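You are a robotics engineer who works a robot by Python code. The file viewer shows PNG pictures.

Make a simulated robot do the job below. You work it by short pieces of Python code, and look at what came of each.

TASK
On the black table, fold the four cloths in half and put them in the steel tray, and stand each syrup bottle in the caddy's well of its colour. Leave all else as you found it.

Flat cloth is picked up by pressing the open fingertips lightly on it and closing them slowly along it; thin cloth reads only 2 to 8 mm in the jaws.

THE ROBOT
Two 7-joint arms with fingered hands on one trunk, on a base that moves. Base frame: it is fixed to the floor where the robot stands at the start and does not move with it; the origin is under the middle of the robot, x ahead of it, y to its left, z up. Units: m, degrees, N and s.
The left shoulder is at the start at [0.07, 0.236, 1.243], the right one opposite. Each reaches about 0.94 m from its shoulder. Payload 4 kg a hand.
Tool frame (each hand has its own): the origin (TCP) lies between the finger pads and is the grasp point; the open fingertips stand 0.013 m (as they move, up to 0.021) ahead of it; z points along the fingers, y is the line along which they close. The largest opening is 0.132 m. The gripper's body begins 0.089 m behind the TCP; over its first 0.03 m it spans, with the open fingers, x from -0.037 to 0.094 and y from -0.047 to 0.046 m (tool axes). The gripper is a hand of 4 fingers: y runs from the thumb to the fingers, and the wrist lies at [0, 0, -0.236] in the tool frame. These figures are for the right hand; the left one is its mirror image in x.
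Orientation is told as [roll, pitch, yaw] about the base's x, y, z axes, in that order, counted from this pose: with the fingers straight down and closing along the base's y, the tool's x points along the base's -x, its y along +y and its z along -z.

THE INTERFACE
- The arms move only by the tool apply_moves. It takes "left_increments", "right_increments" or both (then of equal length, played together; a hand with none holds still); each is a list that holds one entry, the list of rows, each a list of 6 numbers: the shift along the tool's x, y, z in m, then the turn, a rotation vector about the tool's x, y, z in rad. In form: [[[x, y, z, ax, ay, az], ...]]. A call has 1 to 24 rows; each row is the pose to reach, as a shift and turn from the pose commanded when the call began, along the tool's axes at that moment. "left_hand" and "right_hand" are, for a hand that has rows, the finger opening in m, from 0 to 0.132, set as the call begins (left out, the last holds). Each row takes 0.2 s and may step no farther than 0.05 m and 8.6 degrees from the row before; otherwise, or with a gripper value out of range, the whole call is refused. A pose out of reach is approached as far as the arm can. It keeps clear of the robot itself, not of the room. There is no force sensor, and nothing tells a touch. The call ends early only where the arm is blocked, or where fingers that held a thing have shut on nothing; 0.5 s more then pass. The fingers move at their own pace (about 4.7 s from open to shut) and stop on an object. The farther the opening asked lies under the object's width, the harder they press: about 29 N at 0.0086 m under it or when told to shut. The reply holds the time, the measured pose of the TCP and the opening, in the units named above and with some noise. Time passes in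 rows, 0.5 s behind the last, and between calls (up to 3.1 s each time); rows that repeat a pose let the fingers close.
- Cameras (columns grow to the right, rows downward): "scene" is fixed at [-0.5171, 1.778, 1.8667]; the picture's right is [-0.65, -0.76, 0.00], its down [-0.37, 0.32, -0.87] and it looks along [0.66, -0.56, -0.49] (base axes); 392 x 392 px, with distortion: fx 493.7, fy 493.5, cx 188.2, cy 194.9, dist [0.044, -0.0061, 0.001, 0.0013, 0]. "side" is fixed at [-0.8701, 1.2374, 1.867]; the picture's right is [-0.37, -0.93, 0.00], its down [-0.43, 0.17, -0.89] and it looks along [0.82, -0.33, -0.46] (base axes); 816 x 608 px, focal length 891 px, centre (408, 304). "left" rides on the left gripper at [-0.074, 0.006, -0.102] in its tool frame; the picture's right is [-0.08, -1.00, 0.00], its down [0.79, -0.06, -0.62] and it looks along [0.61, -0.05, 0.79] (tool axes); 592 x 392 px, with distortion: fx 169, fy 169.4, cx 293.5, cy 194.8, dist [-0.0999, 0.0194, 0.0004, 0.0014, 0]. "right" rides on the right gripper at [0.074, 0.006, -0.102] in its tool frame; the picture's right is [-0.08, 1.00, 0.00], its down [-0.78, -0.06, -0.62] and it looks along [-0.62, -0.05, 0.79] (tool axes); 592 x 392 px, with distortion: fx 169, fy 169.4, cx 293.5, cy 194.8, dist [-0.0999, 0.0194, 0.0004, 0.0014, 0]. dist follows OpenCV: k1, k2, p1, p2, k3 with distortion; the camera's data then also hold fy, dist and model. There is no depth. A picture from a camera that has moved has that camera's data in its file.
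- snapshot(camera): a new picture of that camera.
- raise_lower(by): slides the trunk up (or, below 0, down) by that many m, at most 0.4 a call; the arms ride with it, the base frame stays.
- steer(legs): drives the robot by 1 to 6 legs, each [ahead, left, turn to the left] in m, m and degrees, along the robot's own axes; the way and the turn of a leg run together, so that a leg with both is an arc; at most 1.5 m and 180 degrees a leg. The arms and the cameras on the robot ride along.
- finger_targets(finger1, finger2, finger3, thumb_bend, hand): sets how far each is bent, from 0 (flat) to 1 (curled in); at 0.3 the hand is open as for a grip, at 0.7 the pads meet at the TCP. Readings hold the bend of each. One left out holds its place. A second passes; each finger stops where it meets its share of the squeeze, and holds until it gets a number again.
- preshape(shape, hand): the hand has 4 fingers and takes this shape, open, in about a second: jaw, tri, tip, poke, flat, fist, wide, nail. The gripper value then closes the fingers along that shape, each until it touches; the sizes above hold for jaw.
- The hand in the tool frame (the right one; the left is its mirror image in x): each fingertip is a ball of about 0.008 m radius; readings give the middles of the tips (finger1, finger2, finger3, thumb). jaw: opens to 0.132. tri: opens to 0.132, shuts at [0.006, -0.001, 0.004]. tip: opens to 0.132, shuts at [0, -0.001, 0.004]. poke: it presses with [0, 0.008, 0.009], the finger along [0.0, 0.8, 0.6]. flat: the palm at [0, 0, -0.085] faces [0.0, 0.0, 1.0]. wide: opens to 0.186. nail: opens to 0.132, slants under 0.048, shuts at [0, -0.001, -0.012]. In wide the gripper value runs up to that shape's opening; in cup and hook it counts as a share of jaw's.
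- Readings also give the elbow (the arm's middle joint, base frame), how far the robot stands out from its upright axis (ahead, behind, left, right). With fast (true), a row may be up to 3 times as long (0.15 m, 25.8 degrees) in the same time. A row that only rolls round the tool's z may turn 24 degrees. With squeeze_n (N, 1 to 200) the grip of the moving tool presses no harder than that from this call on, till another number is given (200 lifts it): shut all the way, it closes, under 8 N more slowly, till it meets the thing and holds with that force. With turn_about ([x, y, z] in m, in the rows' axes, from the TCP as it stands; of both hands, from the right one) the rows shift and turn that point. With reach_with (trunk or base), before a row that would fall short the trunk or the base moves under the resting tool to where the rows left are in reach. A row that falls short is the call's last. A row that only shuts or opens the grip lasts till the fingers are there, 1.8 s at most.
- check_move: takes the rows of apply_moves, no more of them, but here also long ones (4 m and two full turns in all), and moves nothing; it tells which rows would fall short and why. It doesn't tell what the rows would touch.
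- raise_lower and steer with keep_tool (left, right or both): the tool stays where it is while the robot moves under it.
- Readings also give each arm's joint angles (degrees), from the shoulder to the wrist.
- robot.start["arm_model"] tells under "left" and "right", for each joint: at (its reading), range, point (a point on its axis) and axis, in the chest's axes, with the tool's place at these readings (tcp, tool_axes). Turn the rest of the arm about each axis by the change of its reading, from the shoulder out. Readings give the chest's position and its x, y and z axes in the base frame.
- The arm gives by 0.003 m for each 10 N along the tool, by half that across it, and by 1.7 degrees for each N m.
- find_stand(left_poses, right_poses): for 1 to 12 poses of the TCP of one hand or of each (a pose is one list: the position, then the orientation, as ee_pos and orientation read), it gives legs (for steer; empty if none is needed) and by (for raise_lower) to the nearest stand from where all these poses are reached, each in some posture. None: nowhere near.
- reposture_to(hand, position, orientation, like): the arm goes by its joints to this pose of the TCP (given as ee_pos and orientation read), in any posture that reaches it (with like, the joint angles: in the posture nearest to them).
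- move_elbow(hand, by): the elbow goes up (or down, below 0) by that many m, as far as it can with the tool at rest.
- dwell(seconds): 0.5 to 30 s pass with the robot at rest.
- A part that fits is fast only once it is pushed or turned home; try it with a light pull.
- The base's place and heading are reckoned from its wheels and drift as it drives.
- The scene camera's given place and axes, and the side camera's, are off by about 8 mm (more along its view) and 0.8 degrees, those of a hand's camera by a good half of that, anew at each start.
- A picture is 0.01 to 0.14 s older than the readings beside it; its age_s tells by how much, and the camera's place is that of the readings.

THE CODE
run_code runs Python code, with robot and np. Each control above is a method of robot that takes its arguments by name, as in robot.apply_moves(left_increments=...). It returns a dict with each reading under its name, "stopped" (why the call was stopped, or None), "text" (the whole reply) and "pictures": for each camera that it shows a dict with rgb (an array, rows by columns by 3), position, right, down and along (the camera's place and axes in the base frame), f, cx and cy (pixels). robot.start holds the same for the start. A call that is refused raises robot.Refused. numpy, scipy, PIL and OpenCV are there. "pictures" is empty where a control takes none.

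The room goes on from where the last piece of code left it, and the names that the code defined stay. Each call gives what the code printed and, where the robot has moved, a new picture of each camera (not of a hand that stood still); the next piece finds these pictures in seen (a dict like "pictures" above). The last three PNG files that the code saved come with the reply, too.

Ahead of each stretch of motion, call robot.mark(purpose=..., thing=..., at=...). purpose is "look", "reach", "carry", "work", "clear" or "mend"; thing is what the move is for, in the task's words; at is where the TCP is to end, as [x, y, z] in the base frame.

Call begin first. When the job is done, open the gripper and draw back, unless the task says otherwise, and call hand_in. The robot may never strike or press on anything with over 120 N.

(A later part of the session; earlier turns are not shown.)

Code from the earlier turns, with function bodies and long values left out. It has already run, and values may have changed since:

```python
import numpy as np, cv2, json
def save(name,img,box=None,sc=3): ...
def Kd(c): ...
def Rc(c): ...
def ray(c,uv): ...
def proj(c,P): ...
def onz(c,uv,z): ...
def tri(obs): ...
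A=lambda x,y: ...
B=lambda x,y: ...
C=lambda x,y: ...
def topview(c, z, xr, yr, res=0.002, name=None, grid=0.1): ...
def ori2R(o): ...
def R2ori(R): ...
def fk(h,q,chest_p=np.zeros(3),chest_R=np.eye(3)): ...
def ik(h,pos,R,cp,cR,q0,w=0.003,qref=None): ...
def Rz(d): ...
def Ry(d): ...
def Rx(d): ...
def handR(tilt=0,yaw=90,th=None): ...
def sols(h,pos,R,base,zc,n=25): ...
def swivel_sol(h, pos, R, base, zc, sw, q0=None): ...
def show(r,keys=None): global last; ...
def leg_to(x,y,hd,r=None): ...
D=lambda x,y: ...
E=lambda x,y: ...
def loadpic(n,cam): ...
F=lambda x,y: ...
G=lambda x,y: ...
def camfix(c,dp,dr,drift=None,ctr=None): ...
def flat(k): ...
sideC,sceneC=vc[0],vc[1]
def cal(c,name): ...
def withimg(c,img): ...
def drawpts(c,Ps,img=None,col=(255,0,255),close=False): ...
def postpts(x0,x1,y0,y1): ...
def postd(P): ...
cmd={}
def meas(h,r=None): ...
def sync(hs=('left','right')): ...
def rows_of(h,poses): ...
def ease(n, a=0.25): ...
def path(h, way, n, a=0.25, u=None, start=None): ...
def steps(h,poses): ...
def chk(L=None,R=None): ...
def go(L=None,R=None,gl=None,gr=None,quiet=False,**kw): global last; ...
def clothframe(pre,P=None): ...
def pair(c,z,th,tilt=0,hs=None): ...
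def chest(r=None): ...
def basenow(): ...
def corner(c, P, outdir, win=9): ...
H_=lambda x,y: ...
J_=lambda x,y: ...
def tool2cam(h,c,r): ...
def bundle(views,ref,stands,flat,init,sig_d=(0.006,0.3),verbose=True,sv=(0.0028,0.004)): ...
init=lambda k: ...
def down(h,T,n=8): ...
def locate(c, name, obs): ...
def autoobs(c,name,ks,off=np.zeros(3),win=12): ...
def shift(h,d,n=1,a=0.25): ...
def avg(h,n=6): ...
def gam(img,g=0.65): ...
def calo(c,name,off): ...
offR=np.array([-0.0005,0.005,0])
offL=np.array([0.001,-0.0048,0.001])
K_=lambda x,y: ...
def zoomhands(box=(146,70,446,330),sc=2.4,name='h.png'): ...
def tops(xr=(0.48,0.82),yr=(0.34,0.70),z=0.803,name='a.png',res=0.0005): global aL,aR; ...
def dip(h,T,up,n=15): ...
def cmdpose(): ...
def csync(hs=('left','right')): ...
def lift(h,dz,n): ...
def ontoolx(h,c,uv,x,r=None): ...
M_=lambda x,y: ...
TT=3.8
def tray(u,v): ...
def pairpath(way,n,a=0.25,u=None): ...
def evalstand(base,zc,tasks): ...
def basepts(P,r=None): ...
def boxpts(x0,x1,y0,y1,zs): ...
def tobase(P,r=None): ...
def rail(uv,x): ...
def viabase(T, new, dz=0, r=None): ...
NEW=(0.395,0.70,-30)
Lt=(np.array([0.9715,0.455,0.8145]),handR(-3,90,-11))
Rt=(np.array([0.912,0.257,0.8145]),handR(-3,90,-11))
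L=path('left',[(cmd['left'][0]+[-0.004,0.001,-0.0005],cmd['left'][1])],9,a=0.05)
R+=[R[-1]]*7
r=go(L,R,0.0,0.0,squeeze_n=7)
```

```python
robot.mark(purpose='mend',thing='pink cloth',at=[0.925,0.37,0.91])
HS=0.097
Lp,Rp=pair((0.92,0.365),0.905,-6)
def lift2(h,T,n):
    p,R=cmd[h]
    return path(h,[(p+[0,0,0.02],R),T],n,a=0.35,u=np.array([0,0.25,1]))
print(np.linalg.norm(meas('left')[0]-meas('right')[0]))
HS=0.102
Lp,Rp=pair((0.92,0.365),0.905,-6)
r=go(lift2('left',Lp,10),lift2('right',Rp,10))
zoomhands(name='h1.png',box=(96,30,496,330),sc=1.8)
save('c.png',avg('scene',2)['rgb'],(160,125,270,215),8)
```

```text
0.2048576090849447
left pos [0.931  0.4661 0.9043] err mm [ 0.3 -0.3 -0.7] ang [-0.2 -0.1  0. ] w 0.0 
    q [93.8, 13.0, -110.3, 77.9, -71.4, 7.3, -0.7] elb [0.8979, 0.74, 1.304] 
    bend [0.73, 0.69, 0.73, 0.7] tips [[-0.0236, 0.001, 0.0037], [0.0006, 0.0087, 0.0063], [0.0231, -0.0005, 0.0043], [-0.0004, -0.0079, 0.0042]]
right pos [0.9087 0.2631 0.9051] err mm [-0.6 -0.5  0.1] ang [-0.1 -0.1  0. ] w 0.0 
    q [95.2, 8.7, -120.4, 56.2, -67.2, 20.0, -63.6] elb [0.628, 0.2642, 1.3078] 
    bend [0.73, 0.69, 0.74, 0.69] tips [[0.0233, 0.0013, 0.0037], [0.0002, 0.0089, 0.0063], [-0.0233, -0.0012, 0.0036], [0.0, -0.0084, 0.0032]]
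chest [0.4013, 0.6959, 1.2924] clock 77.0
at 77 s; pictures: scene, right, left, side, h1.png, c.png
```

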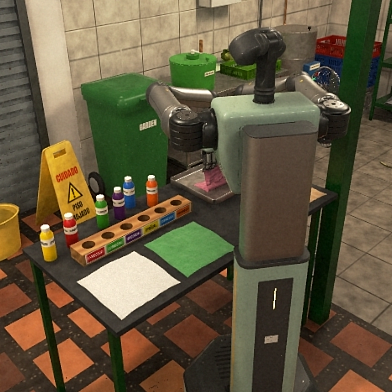

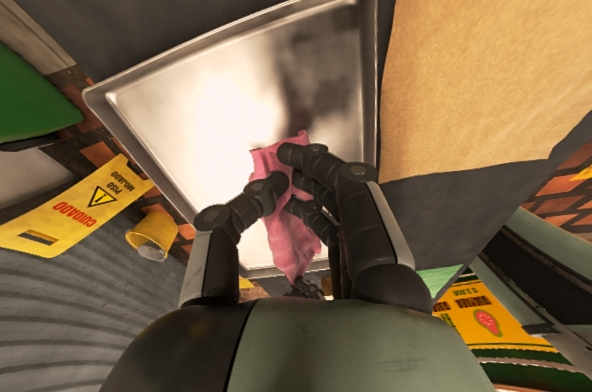

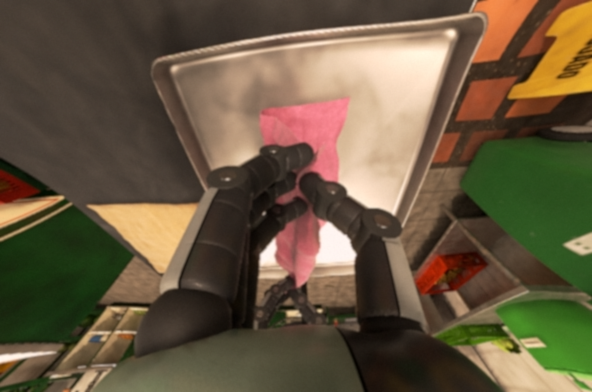

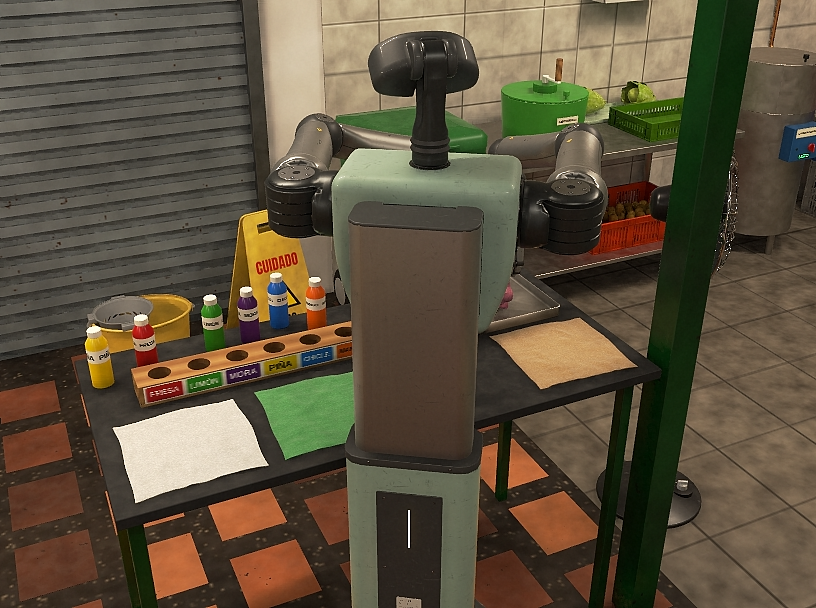

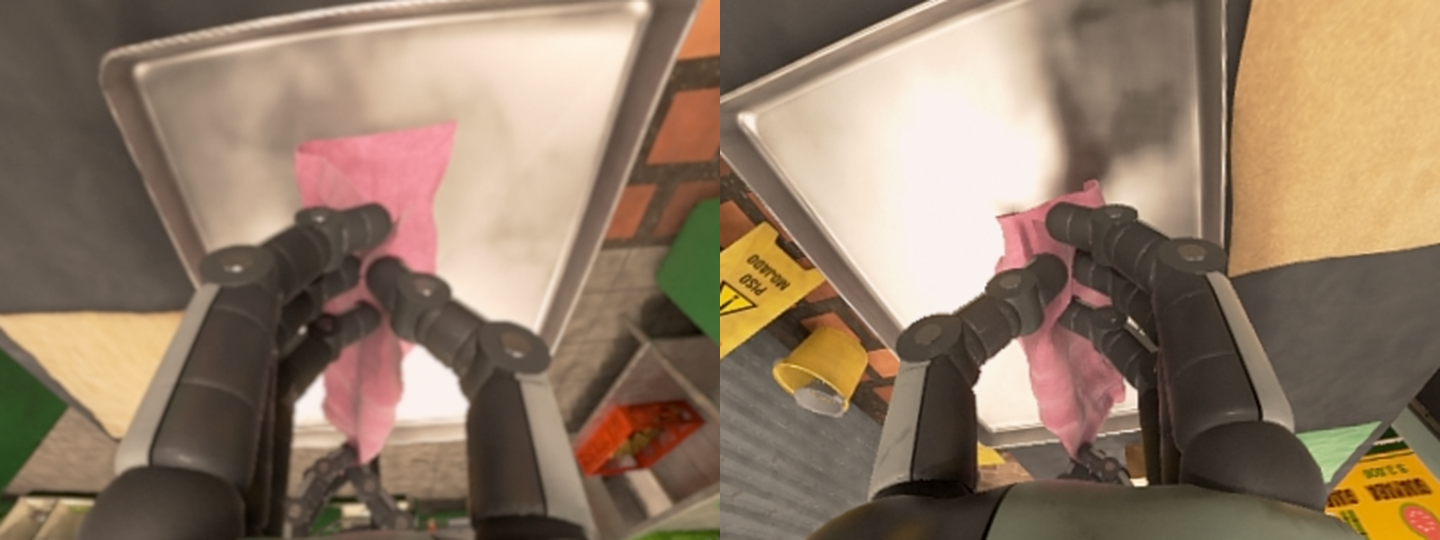

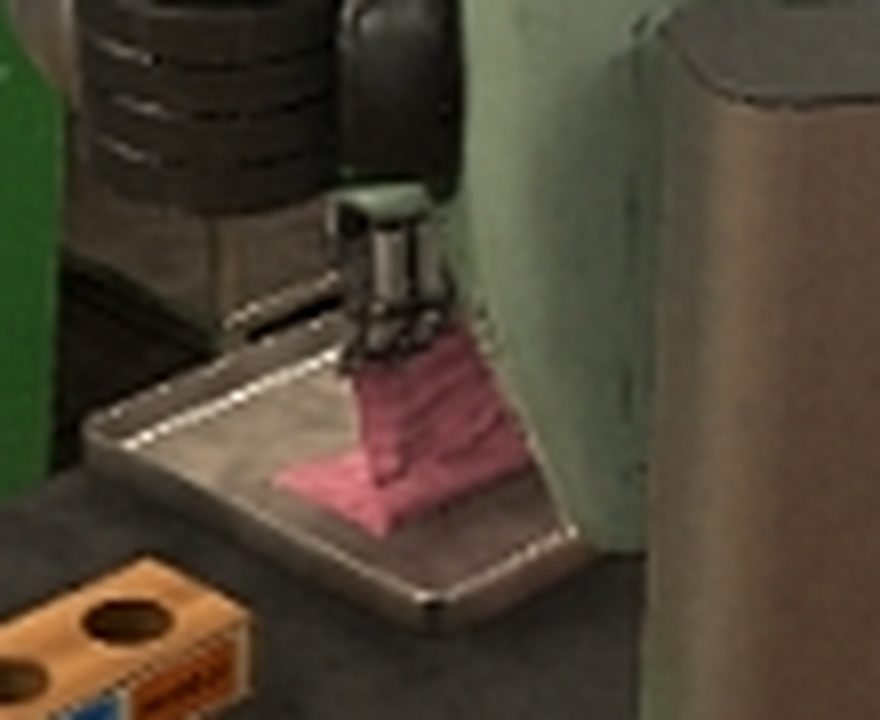

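```python
robot.mark(purpose='mend',thing='pink cloth',at=[0.96,0.38,1.05])
V0=0.02
L,R=pairpath([(tray(0.0,V0),1.0,0,2),(tray(0.02,V0),1.052,TT,5)],10)
chk(L,R)
r=go(L,R)
zoomhands(name='h1.png',box=(146,60,446,320))
save('c.png',avg('scene',2)['rgb'],(160,105,270,215),8)
```

```text
left 10 (np.float64(0.0189), np.float64(1.67))
right 10 (np.float64(0.0202), np.float64(1.67))
every row is in reach
left fingertips at the last pose, as now bent (base frame): [[0.961, 0.505, 1.047], [0.955, 0.482, 1.043], [0.966, 0.459, 1.047], [0.971, 0.483, 1.048]]
right fingertips at the last pose, as now bent (base frame): [[0.977, 0.256, 1.048], [0.968, 0.279, 1.045], [0.976, 0.302, 1.048], [0.986, 0.28, 1.05]]
left pos [0.9633 0.4827 1.0505] err mm [ 0.3 -0.2 -1.5] ang [-0.1 -0.  -0.1] w 0.0 
    q [116.9, 13.6, -120.0, 85.6, -70.0, 22.7, 13.4] elb [0.8741, 0.7599, 1.4332] 
    bend [0.73, 0.69, 0.73, 0.7] tips [[-0.0236, 0.001, 0.0037], [0.0006, 0.0087, 0.0063], [0.0231, -0.0005, 0.0043], [-0.0005, -0.0081, 0.0036]]
right pos [0.9762 0.2787 1.0516] err mm [-0.4 -0.7 -0.4] ang [ 0.1 -0.1 -0.2] w 0.0 
    q [106.7, -2.1, -124.9, 40.9, -72.9, 36.6, -78.3] elb [0.6509, 0.3251, 1.3741] 
    bend [0.73, 0.69, 0.74, 0.69] tips [[0.0233, 0.0013, 0.0037], [0.0002, 0.0089, 0.0063], [-0.0233, -0.0012, 0.0036], [0.0, -0.0084, 0.0032]]
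chest [0.4015, 0.6959, 1.2915] clock 80.0
at 81 s; pictures: scene, right, left, side, h1.png, c.png
```

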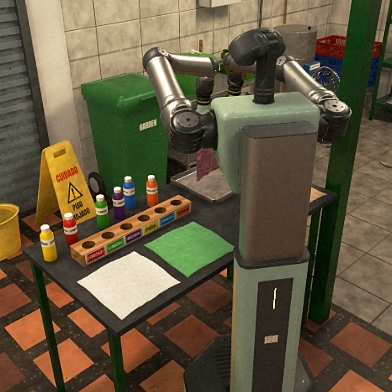

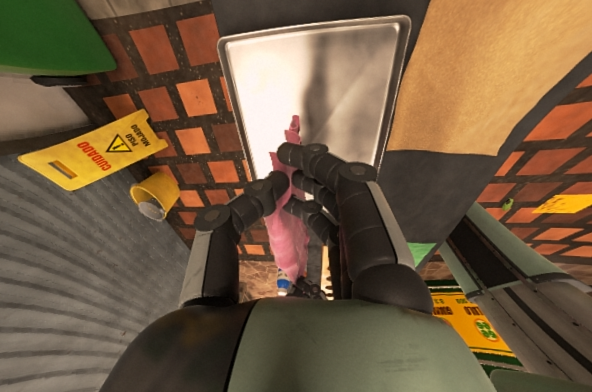

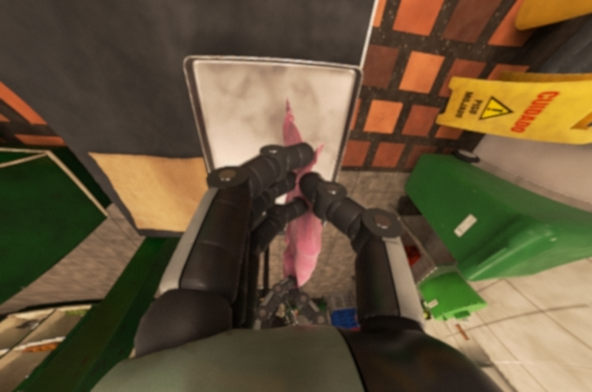

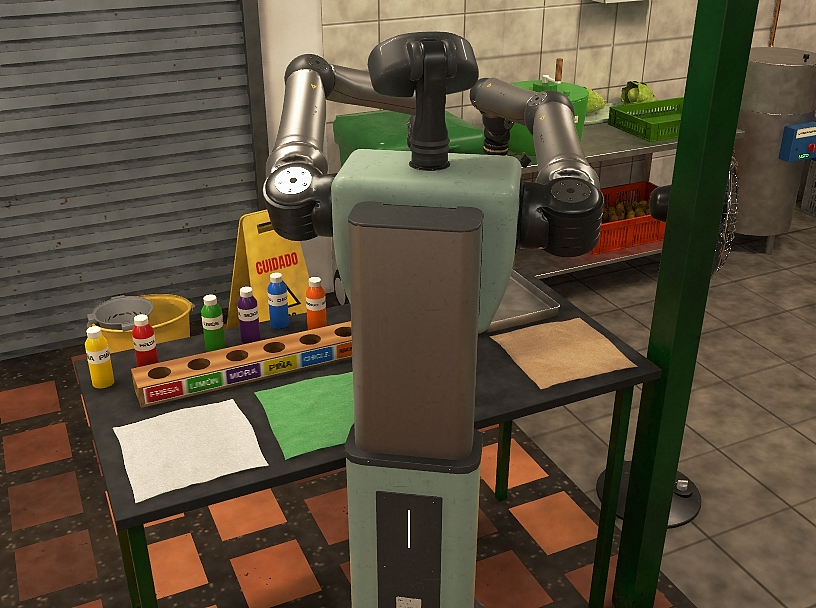

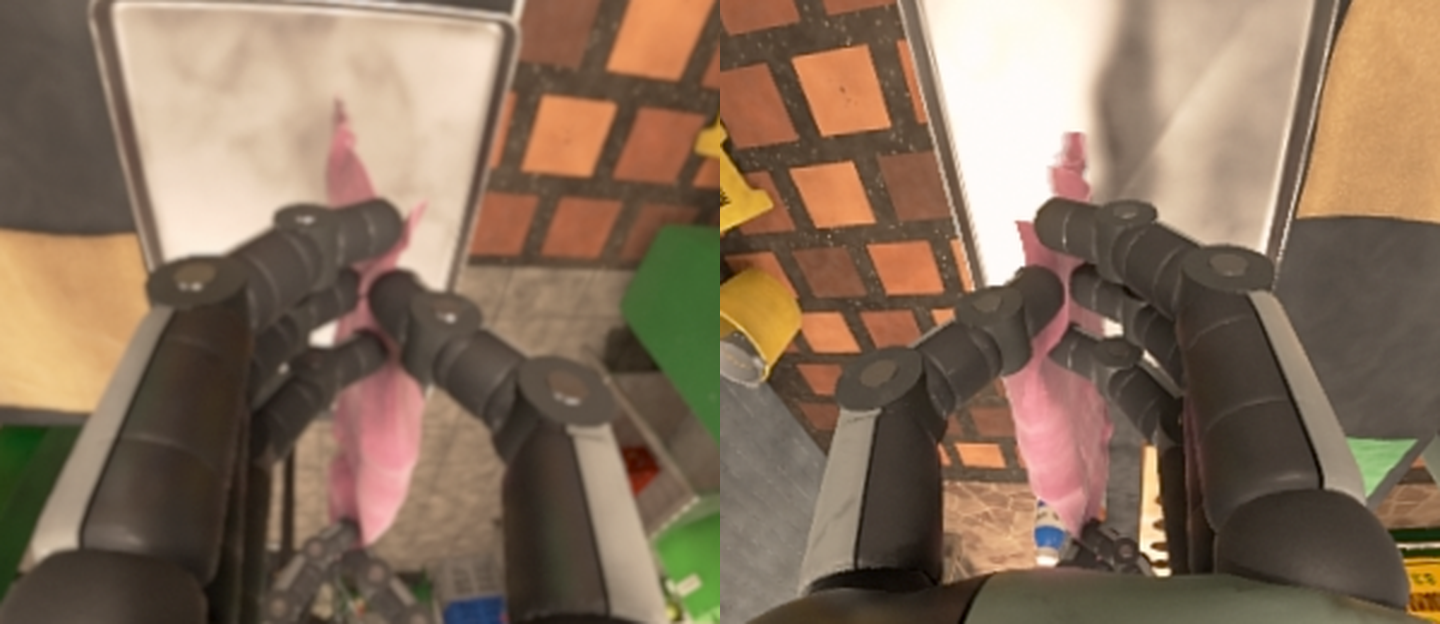

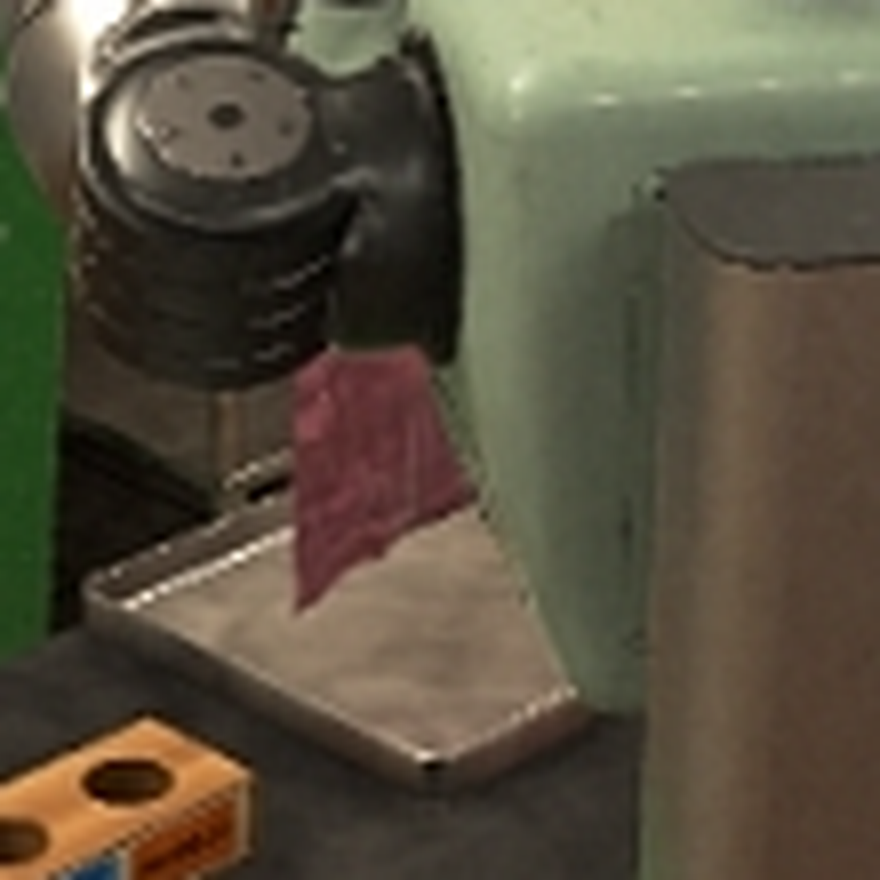

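```python
aL=avg('left',2);aR=avg('right',2)
cL_=calo(aL,'left',offL);cR_=calo(aR,'right',offR)
print(tri([(cL_,(146+339/2.4-.5,60+98/2.4-.5)),(sceneC,(160+298/8-.5,105+612/8-.5))]))
for z in(0.82,0.84,0.86): print(z,onz(cR_,(146+355/2.4-.5,60+132/2.4-.5),z))
save('a.png',aR['rgb'],(260,100,330,300),7)
save('b.png',aL['rgb'],(260,90,340,300),7)
```

```text
(array([0.9617, 0.498 , 0.8336]), np.float64(0.0017690933961657497))
0.82 [0.9918 0.288  0.82  ]
0.84 [0.99   0.2834 0.84  ]
0.86 [0.9883 0.2788 0.86  ]
at 81 s; pictures: a.png, b.png
```

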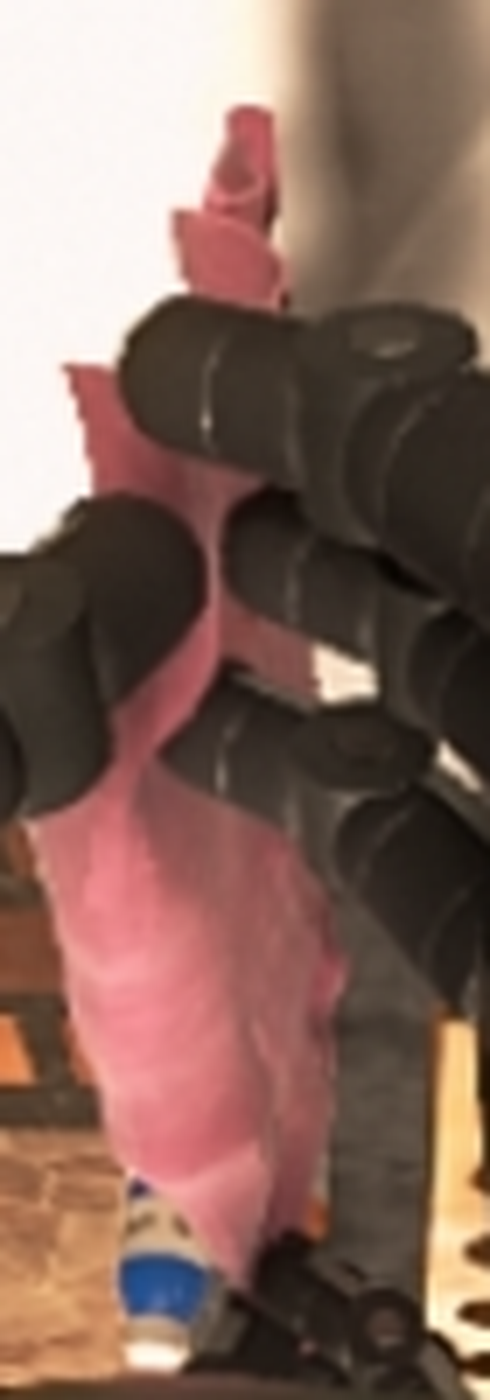

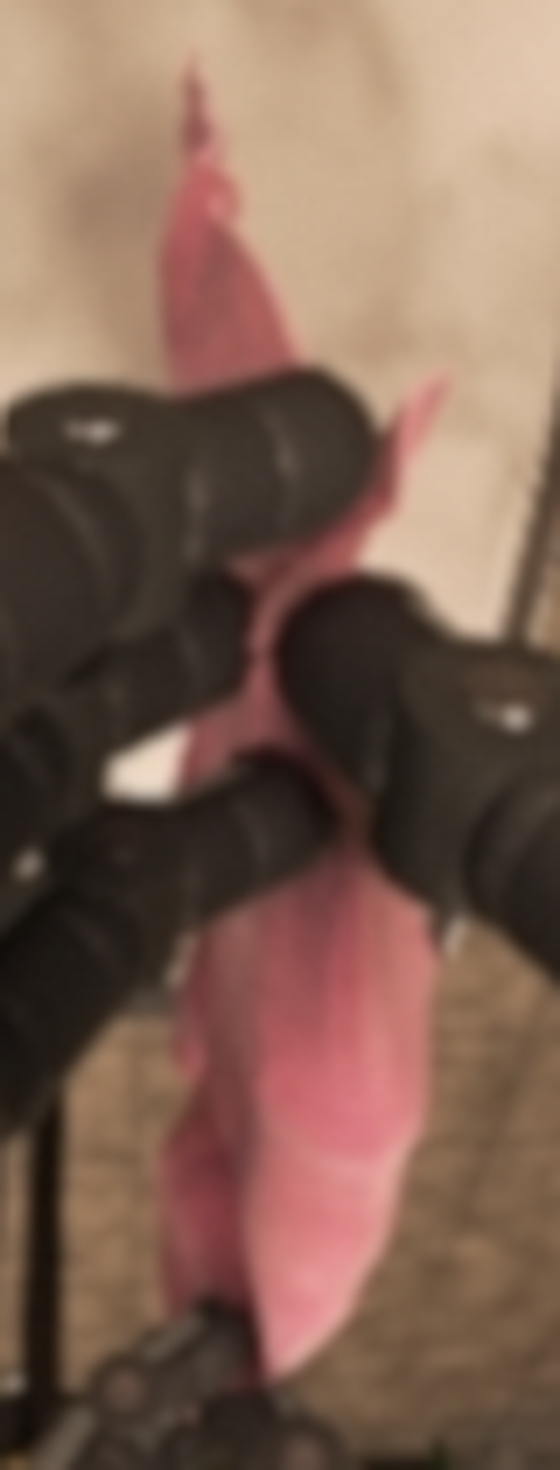

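```python
robot.mark(purpose='mend',thing='pink cloth',at=[0.85,0.373,0.915])
L,R=pairpath([(tray(0.042,V0),1.03,TT,8),(tray(0.012,V0),1.005,TT,8),(tray(-0.10,V0),0.915,TT,8)],16,a=0.15)
chk(L,R)
r=go(L,R)
zoomhands(name='h1.png',box=(146,60,446,320))
tops(xr=(0.80,1.08),yr=(0.20,0.56),z=0.805)
save('c.png',avg('scene',2)['rgb'],(160,125,270,215),8)
```

```text
left 16 (np.float64(0.0176), np.float64(1.43))
right 16 (np.float64(0.0176), np.float64(1.43))
every row is in reach
left fingertips at the last pose, as now bent (base frame): [[0.841, 0.497, 0.91], [0.835, 0.474, 0.906], [0.846, 0.451, 0.91], [0.852, 0.475, 0.912]]
right fingertips at the last pose, as now bent (base frame): [[0.858, 0.248, 0.911], [0.849, 0.271, 0.908], [0.857, 0.294, 0.911], [0.866, 0.272, 0.913]]
left pos [0.8431 0.4743 0.9137] err mm [-0.2 -0.6 -1.3] ang [-0.   0.2  0. ] w 0.0 
    q [103.7, 6.9, -119.5, 100.0, -64.9, 2.2, 35.1] elb [0.8781, 0.7109, 1.3599] 
    bend [0.73, 0.69, 0.73, 0.7] tips [[-0.0236, 0.001, 0.0037], [0.0006, 0.0087, 0.0063], [0.0231, -0.0005, 0.0043], [-0.0005, -0.0081, 0.0036]]
right pos [0.8547 0.2705 0.9138] err mm [-2.1 -0.9 -1.2] ang [0.1 0.  0.1] w 0.0 
    q [97.9, 26.6, -115.3, 86.1, -61.4, 4.9, -63.4] elb [0.554, 0.1871, 1.3241] 
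    bend [0.73, 0.69, 0.74, 0.69] tips [[0.0233, 0.0013, 0.0037], [0.0002, 0.0089, 0.0063], [-0.0233, -0.0012, 0.0036], [0.0, -0.0084, 0.0032]]
chest [0.4007, 0.6956, 1.2921] clock 85.2
at 85 s; pictures: scene, right, left, side, h1.png, a.png, c.png
```

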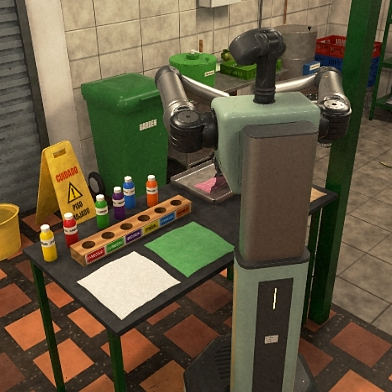

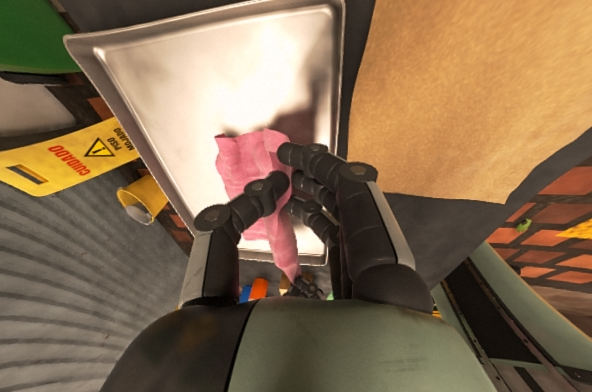

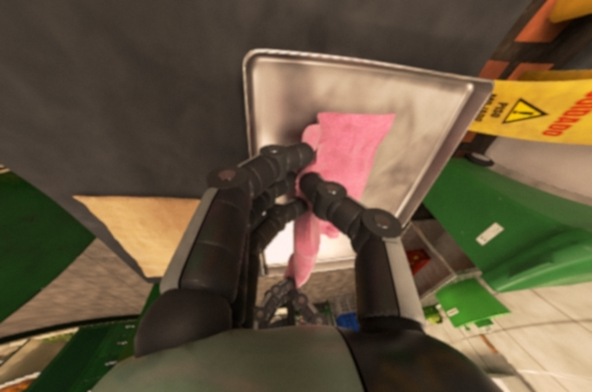

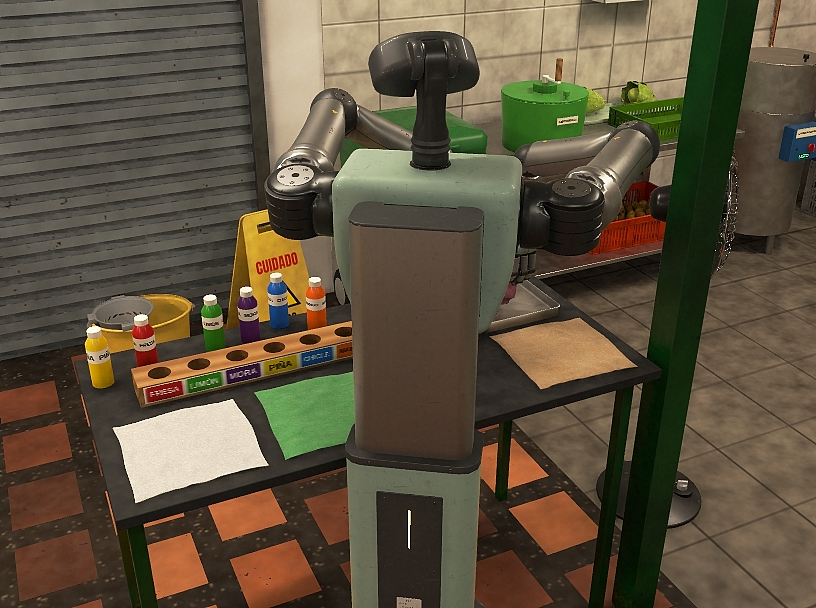

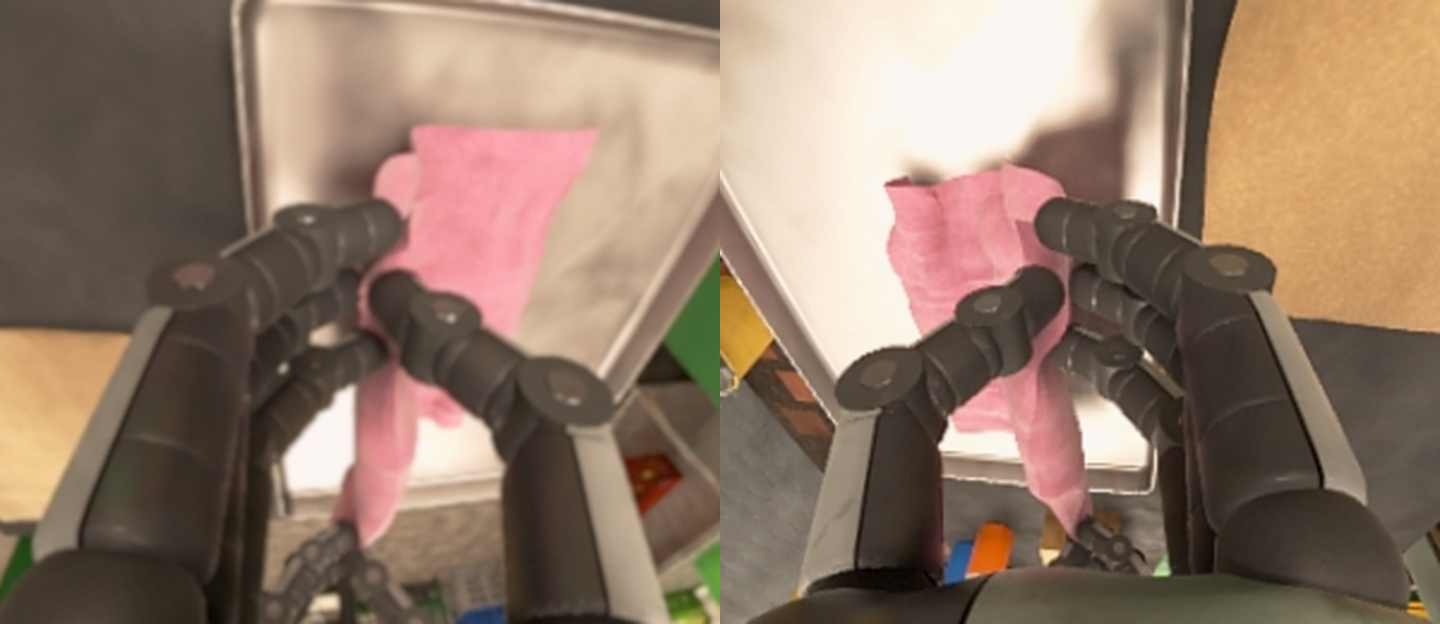

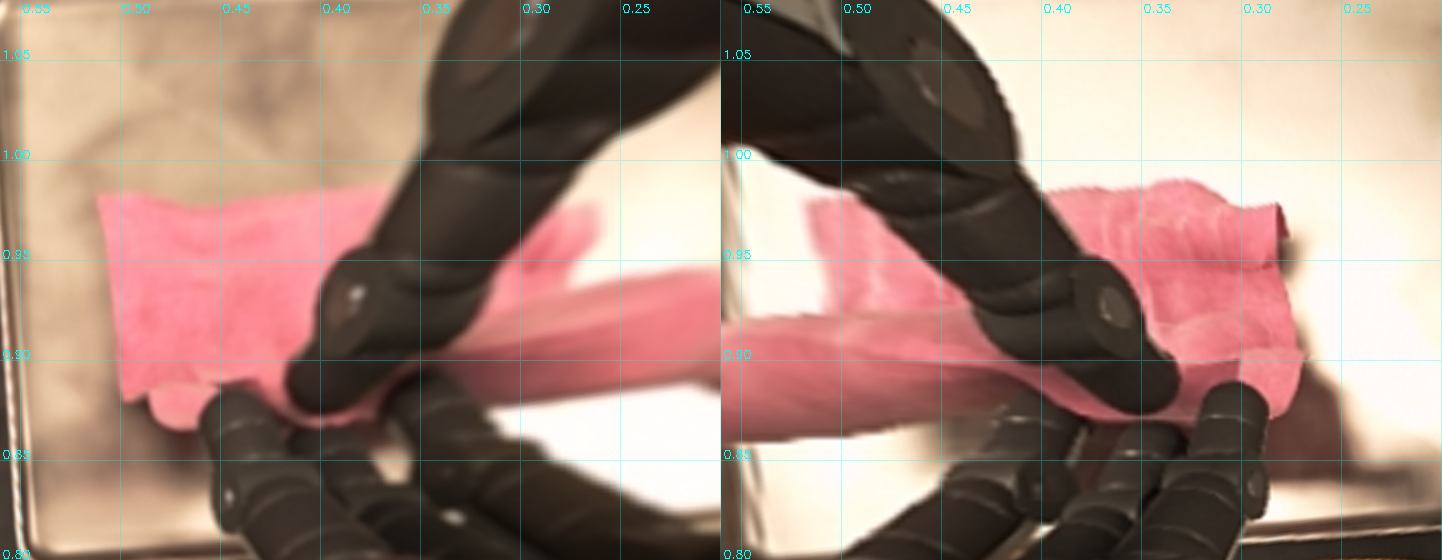

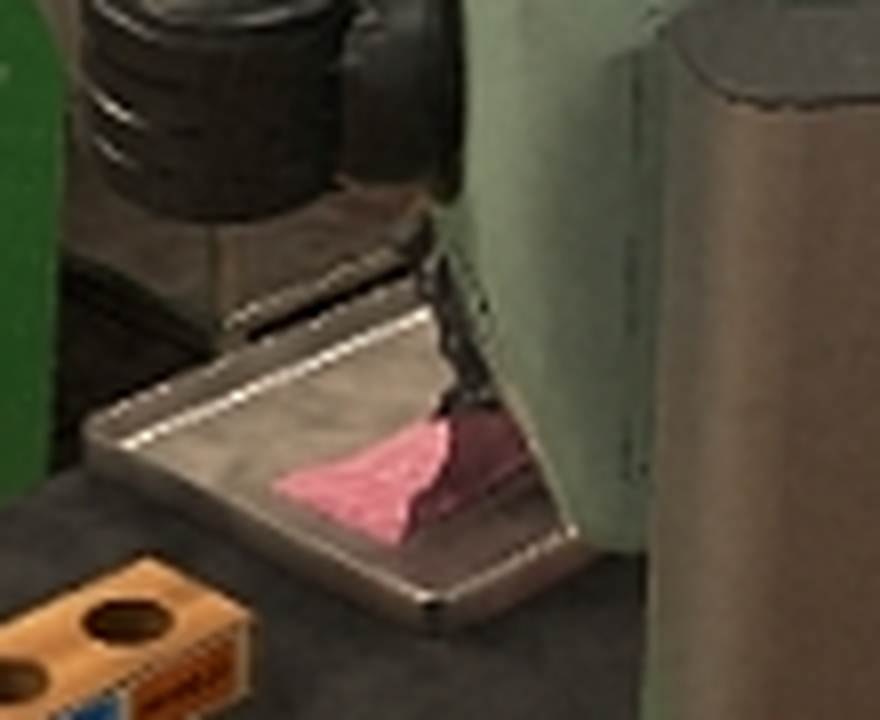

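```python
robot.mark(purpose='work',thing='pink cloth',at=[0.962,0.385,0.826])
V0=0.025
L,R=pairpath([(tray(-0.055,V0),0.897,3.3,5),(tray(-0.008,V0),0.858,3,2),(tray(0.011,V0),0.827,3,0)],14,a=0.2)
chk(L,R)
```

```text
left 14 (np.float64(0.0128), np.float64(0.77))
right 14 (np.float64(0.0126), np.float64(0.77))
right hand would fall short: row 13, 14 (row 13: joint 3 at its end (1 is at the shoulder); short by 0.005 m and 0.0 degrees; another posture of the arm reaches the last pose; with reach_with the robot looks for a place from which the rows are in reach)
left fingertips at the last pose, as now bent (base frame): [[0.953, 0.509, 0.822], [0.946, 0.486, 0.819], [0.957, 0.464, 0.822], [0.963, 0.487, 0.823]]
right fingertips at the last pose, as now bent (base frame): [[0.966, 0.26, 0.823], [0.957, 0.283, 0.821], [0.966, 0.307, 0.823], [0.975, 0.284, 0.824]]
at 85 s; pictures: scene, side
```

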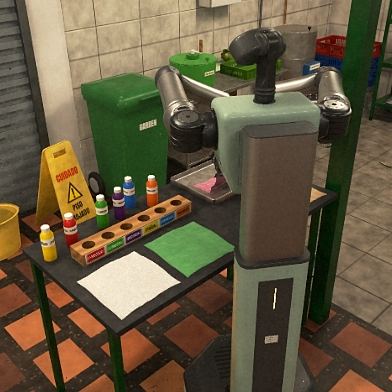

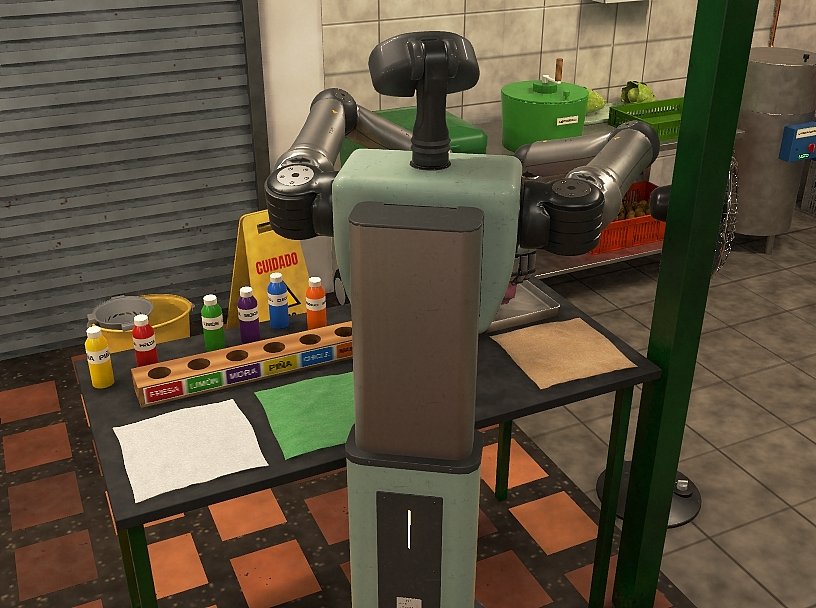

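```python
L,R=pairpath([(tray(-0.055,V0),0.897,3.3,8),(tray(-0.008,V0),0.858,3,8),(tray(0.011,V0),0.827,3,8)],14,a=0.2)
t=robot.check_move(left_increments=[rows_of('left',L)],right_increments=[rows_of('right',R)])['text'];print(t[:200])
if t.startswith('every'):
    r=go(L,R)
    zoomhands(name='h1.png',box=(146,60,446,320))
    tops(xr=(0.80,1.08),yr=(0.20,0.56),z=0.806)
    save('c.png',avg('scene',2)['rgb'],(160,125,270,215),8)
```

```text
every row is in reach
left fingertips at the last pose, as now bent (base frame): [[0.954, 0.51, 0.822], [0.947, 0.486, 0.818], [0.958, 0.464, 0.822], [0.963, 0.487, 0.824]]
right fingertips at the la
left pos [0.9555 0.4867 0.8259] err mm [ 0.4 -0.7 -1.1] ang [-0.1  0.1  0.2] w 0.0 
    q [94.7, 8.7, -129.2, 79.3, -54.7, 3.4, 15.6] elb [0.8899, 0.72, 1.3] 
    bend [0.73, 0.69, 0.74, 0.7] tips [[-0.0236, 0.001, 0.0037], [0.0006, 0.0087, 0.0063], [0.0231, -0.0005, 0.0043], [-0.0005, -0.0081, 0.0036]]
right pos [0.9657 0.2828 0.8267] err mm [-0.1 -0.9 -0.3] ang [-0.   0.2  0.1] w 0.0 
    q [84.6, 0.7, -122.3, 39.9, -55.6, 18.3, -74.7] elb [0.65, 0.3079, 1.2419] 
    bend [0.73, 0.69, 0.74, 0.69] tips [[0.0233, 0.0013, 0.0037], [0.0002, 0.0089, 0.0063], [-0.0224, -0.0025, 0.0037], [0.0, -0.0084, 0.0032]]
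chest [0.4016, 0.6962, 1.291] clock 89.0
at 89 s; pictures: scene, right, left, side, h1.png, a.png, c.png
```

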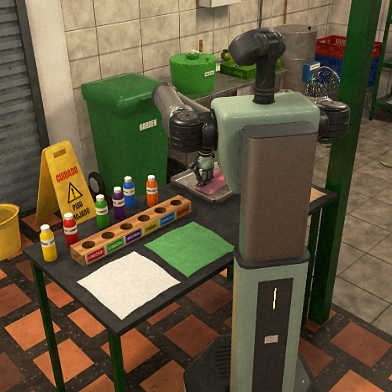

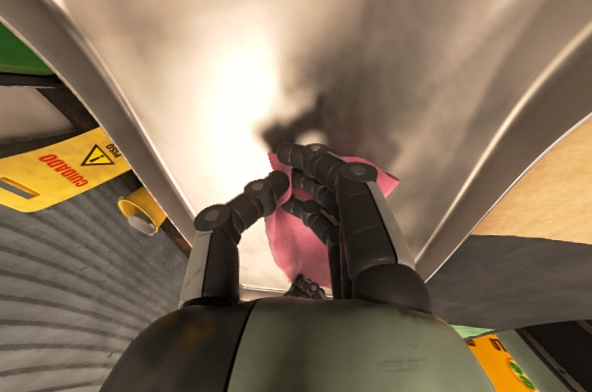

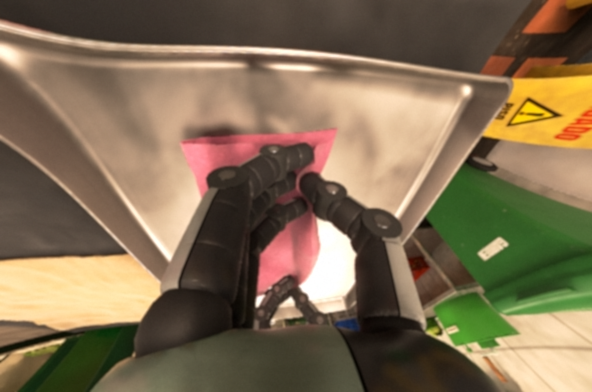

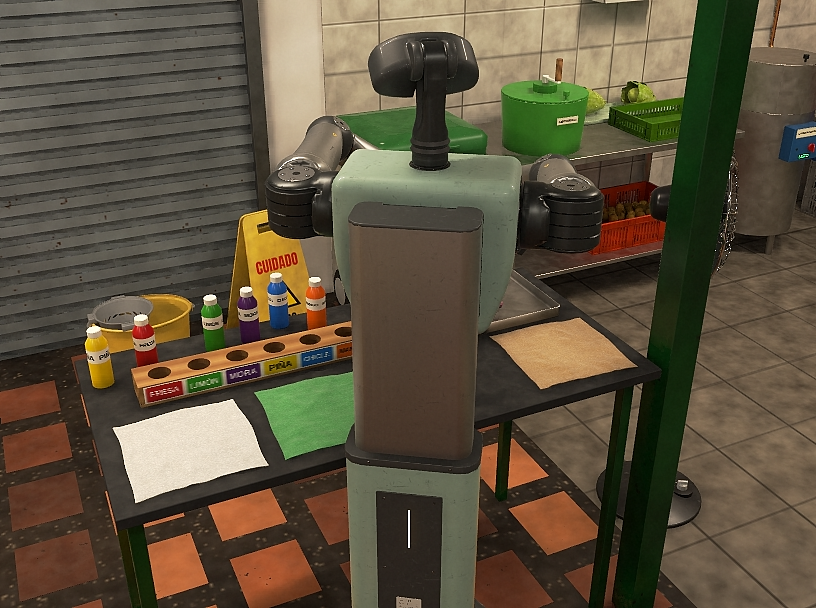

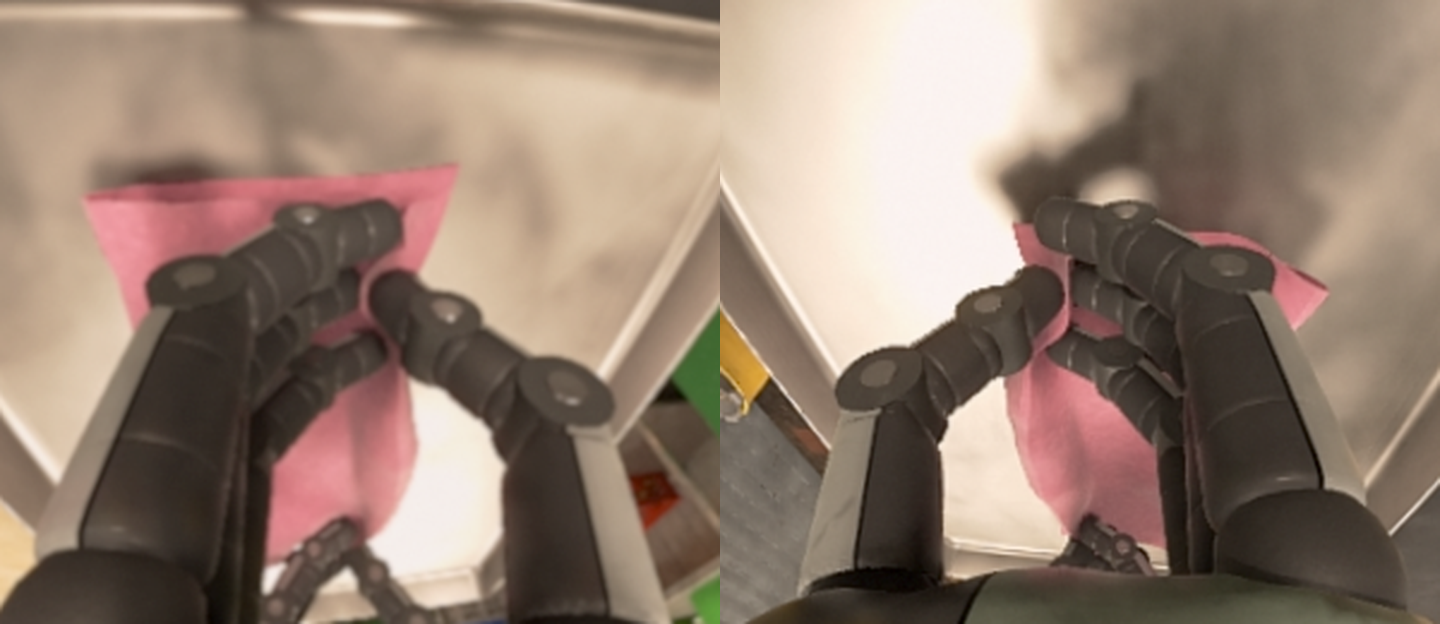

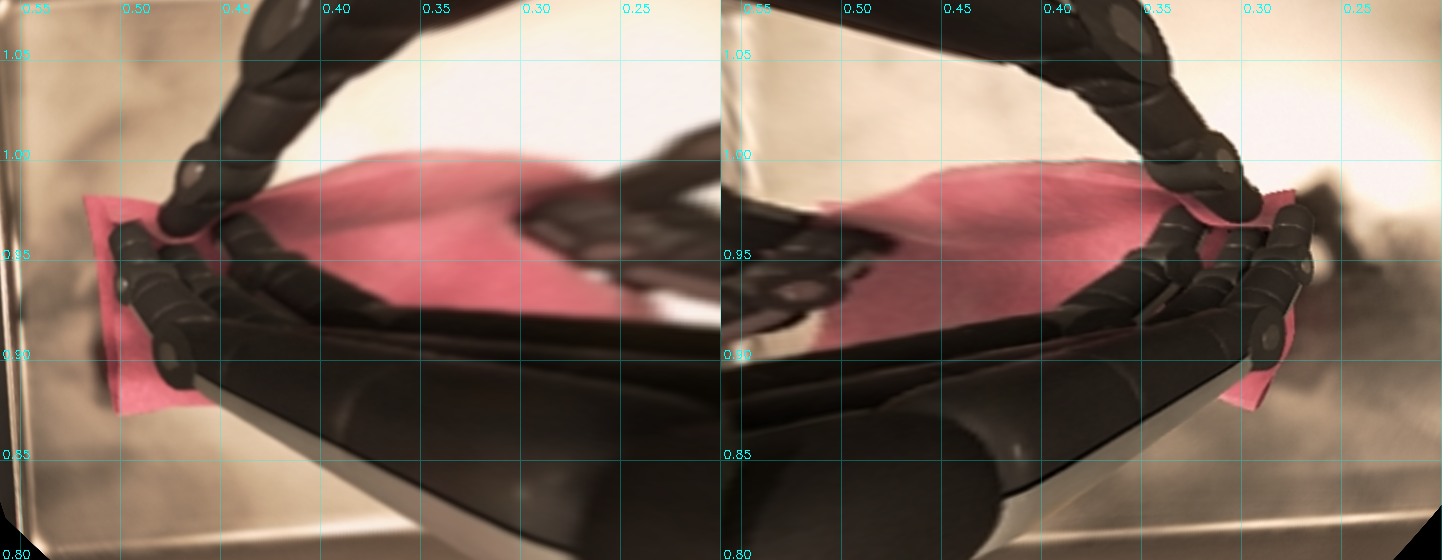

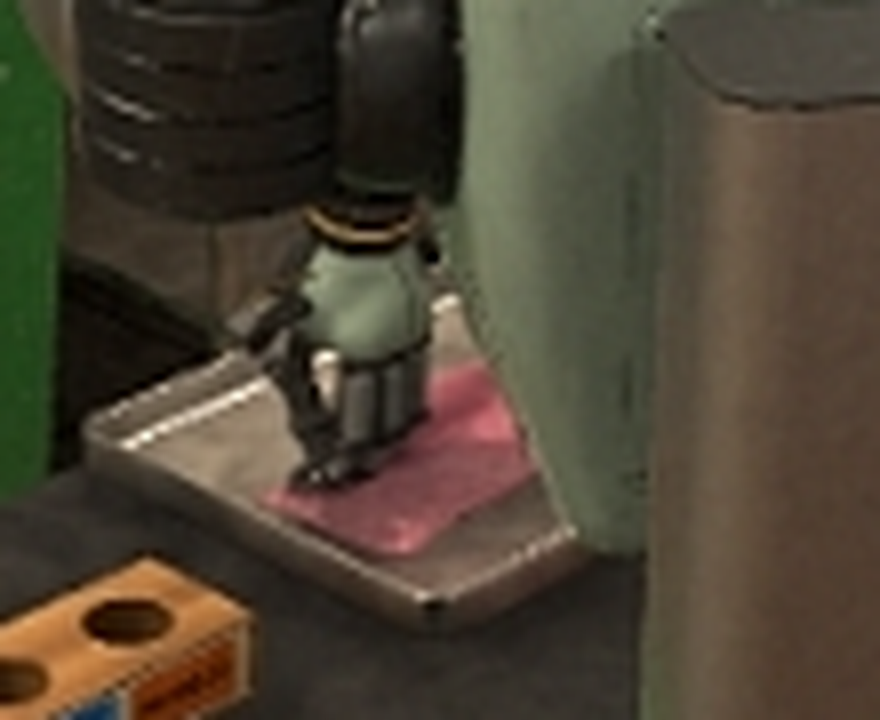

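```python
robot.mark(purpose='clear',thing='pink cloth',at=[0.94,0.385,0.91])
L0,R0_=pairpath([(tray(0.012,V0),0.827,3,7)],6)
r=go(L0,R0_,0.036,0.036,quiet=True)
L,R=pairpath([(tray(0.008,V0),0.86,3,5),(tray(-0.02,V0-0.005),0.915,3,2)],7)
r=go(L,R)
zoomhands(name='h1.png',box=(146,60,446,320))
tops(xr=(0.80,1.08),yr=(0.20,0.56),z=0.808)
save('c.png',avg('scene',2)['rgb'],(160,125,270,215),8)
```

```text
left pos [0.9253 0.4804 0.9138] err mm [ 0.8  0.1 -1.2] ang [0.1 0.1 0.1] w 0.0359 
    q [103.5, 11.7, -123.4, 86.6, -60.8, 12.8, 17.8] elb [0.8907, 0.7379, 1.3559] 
    bend [0.59, 0.59, 0.59, 0.59] tips [[-0.0231, 0.026, 0.0052], [0.0002, 0.0256, 0.0051], [0.0235, 0.0253, 0.0054], [0.0005, -0.0276, 0.0025]]
right pos [0.9348 0.2759 0.9151] err mm [-0.4 -0.7  0.1] ang [-0.1 -0.2  0. ] w 0.0352 
    q [94.9, 5.5, -119.3, 51.5, -67.3, 20.6, -73.4] elb [0.639, 0.281, 1.307] 
    bend [0.59, 0.59, 0.59, 0.59] tips [[0.0226, 0.0253, 0.0043], [-0.0004, 0.0259, 0.0048], [-0.0225, 0.0259, 0.005], [0.0002, -0.027, 0.0031]]
chest [0.4013, 0.6959, 1.2917] clock 92.3
at 92 s; pictures: scene, right, left, side, h1.png, a.png, c.png
```

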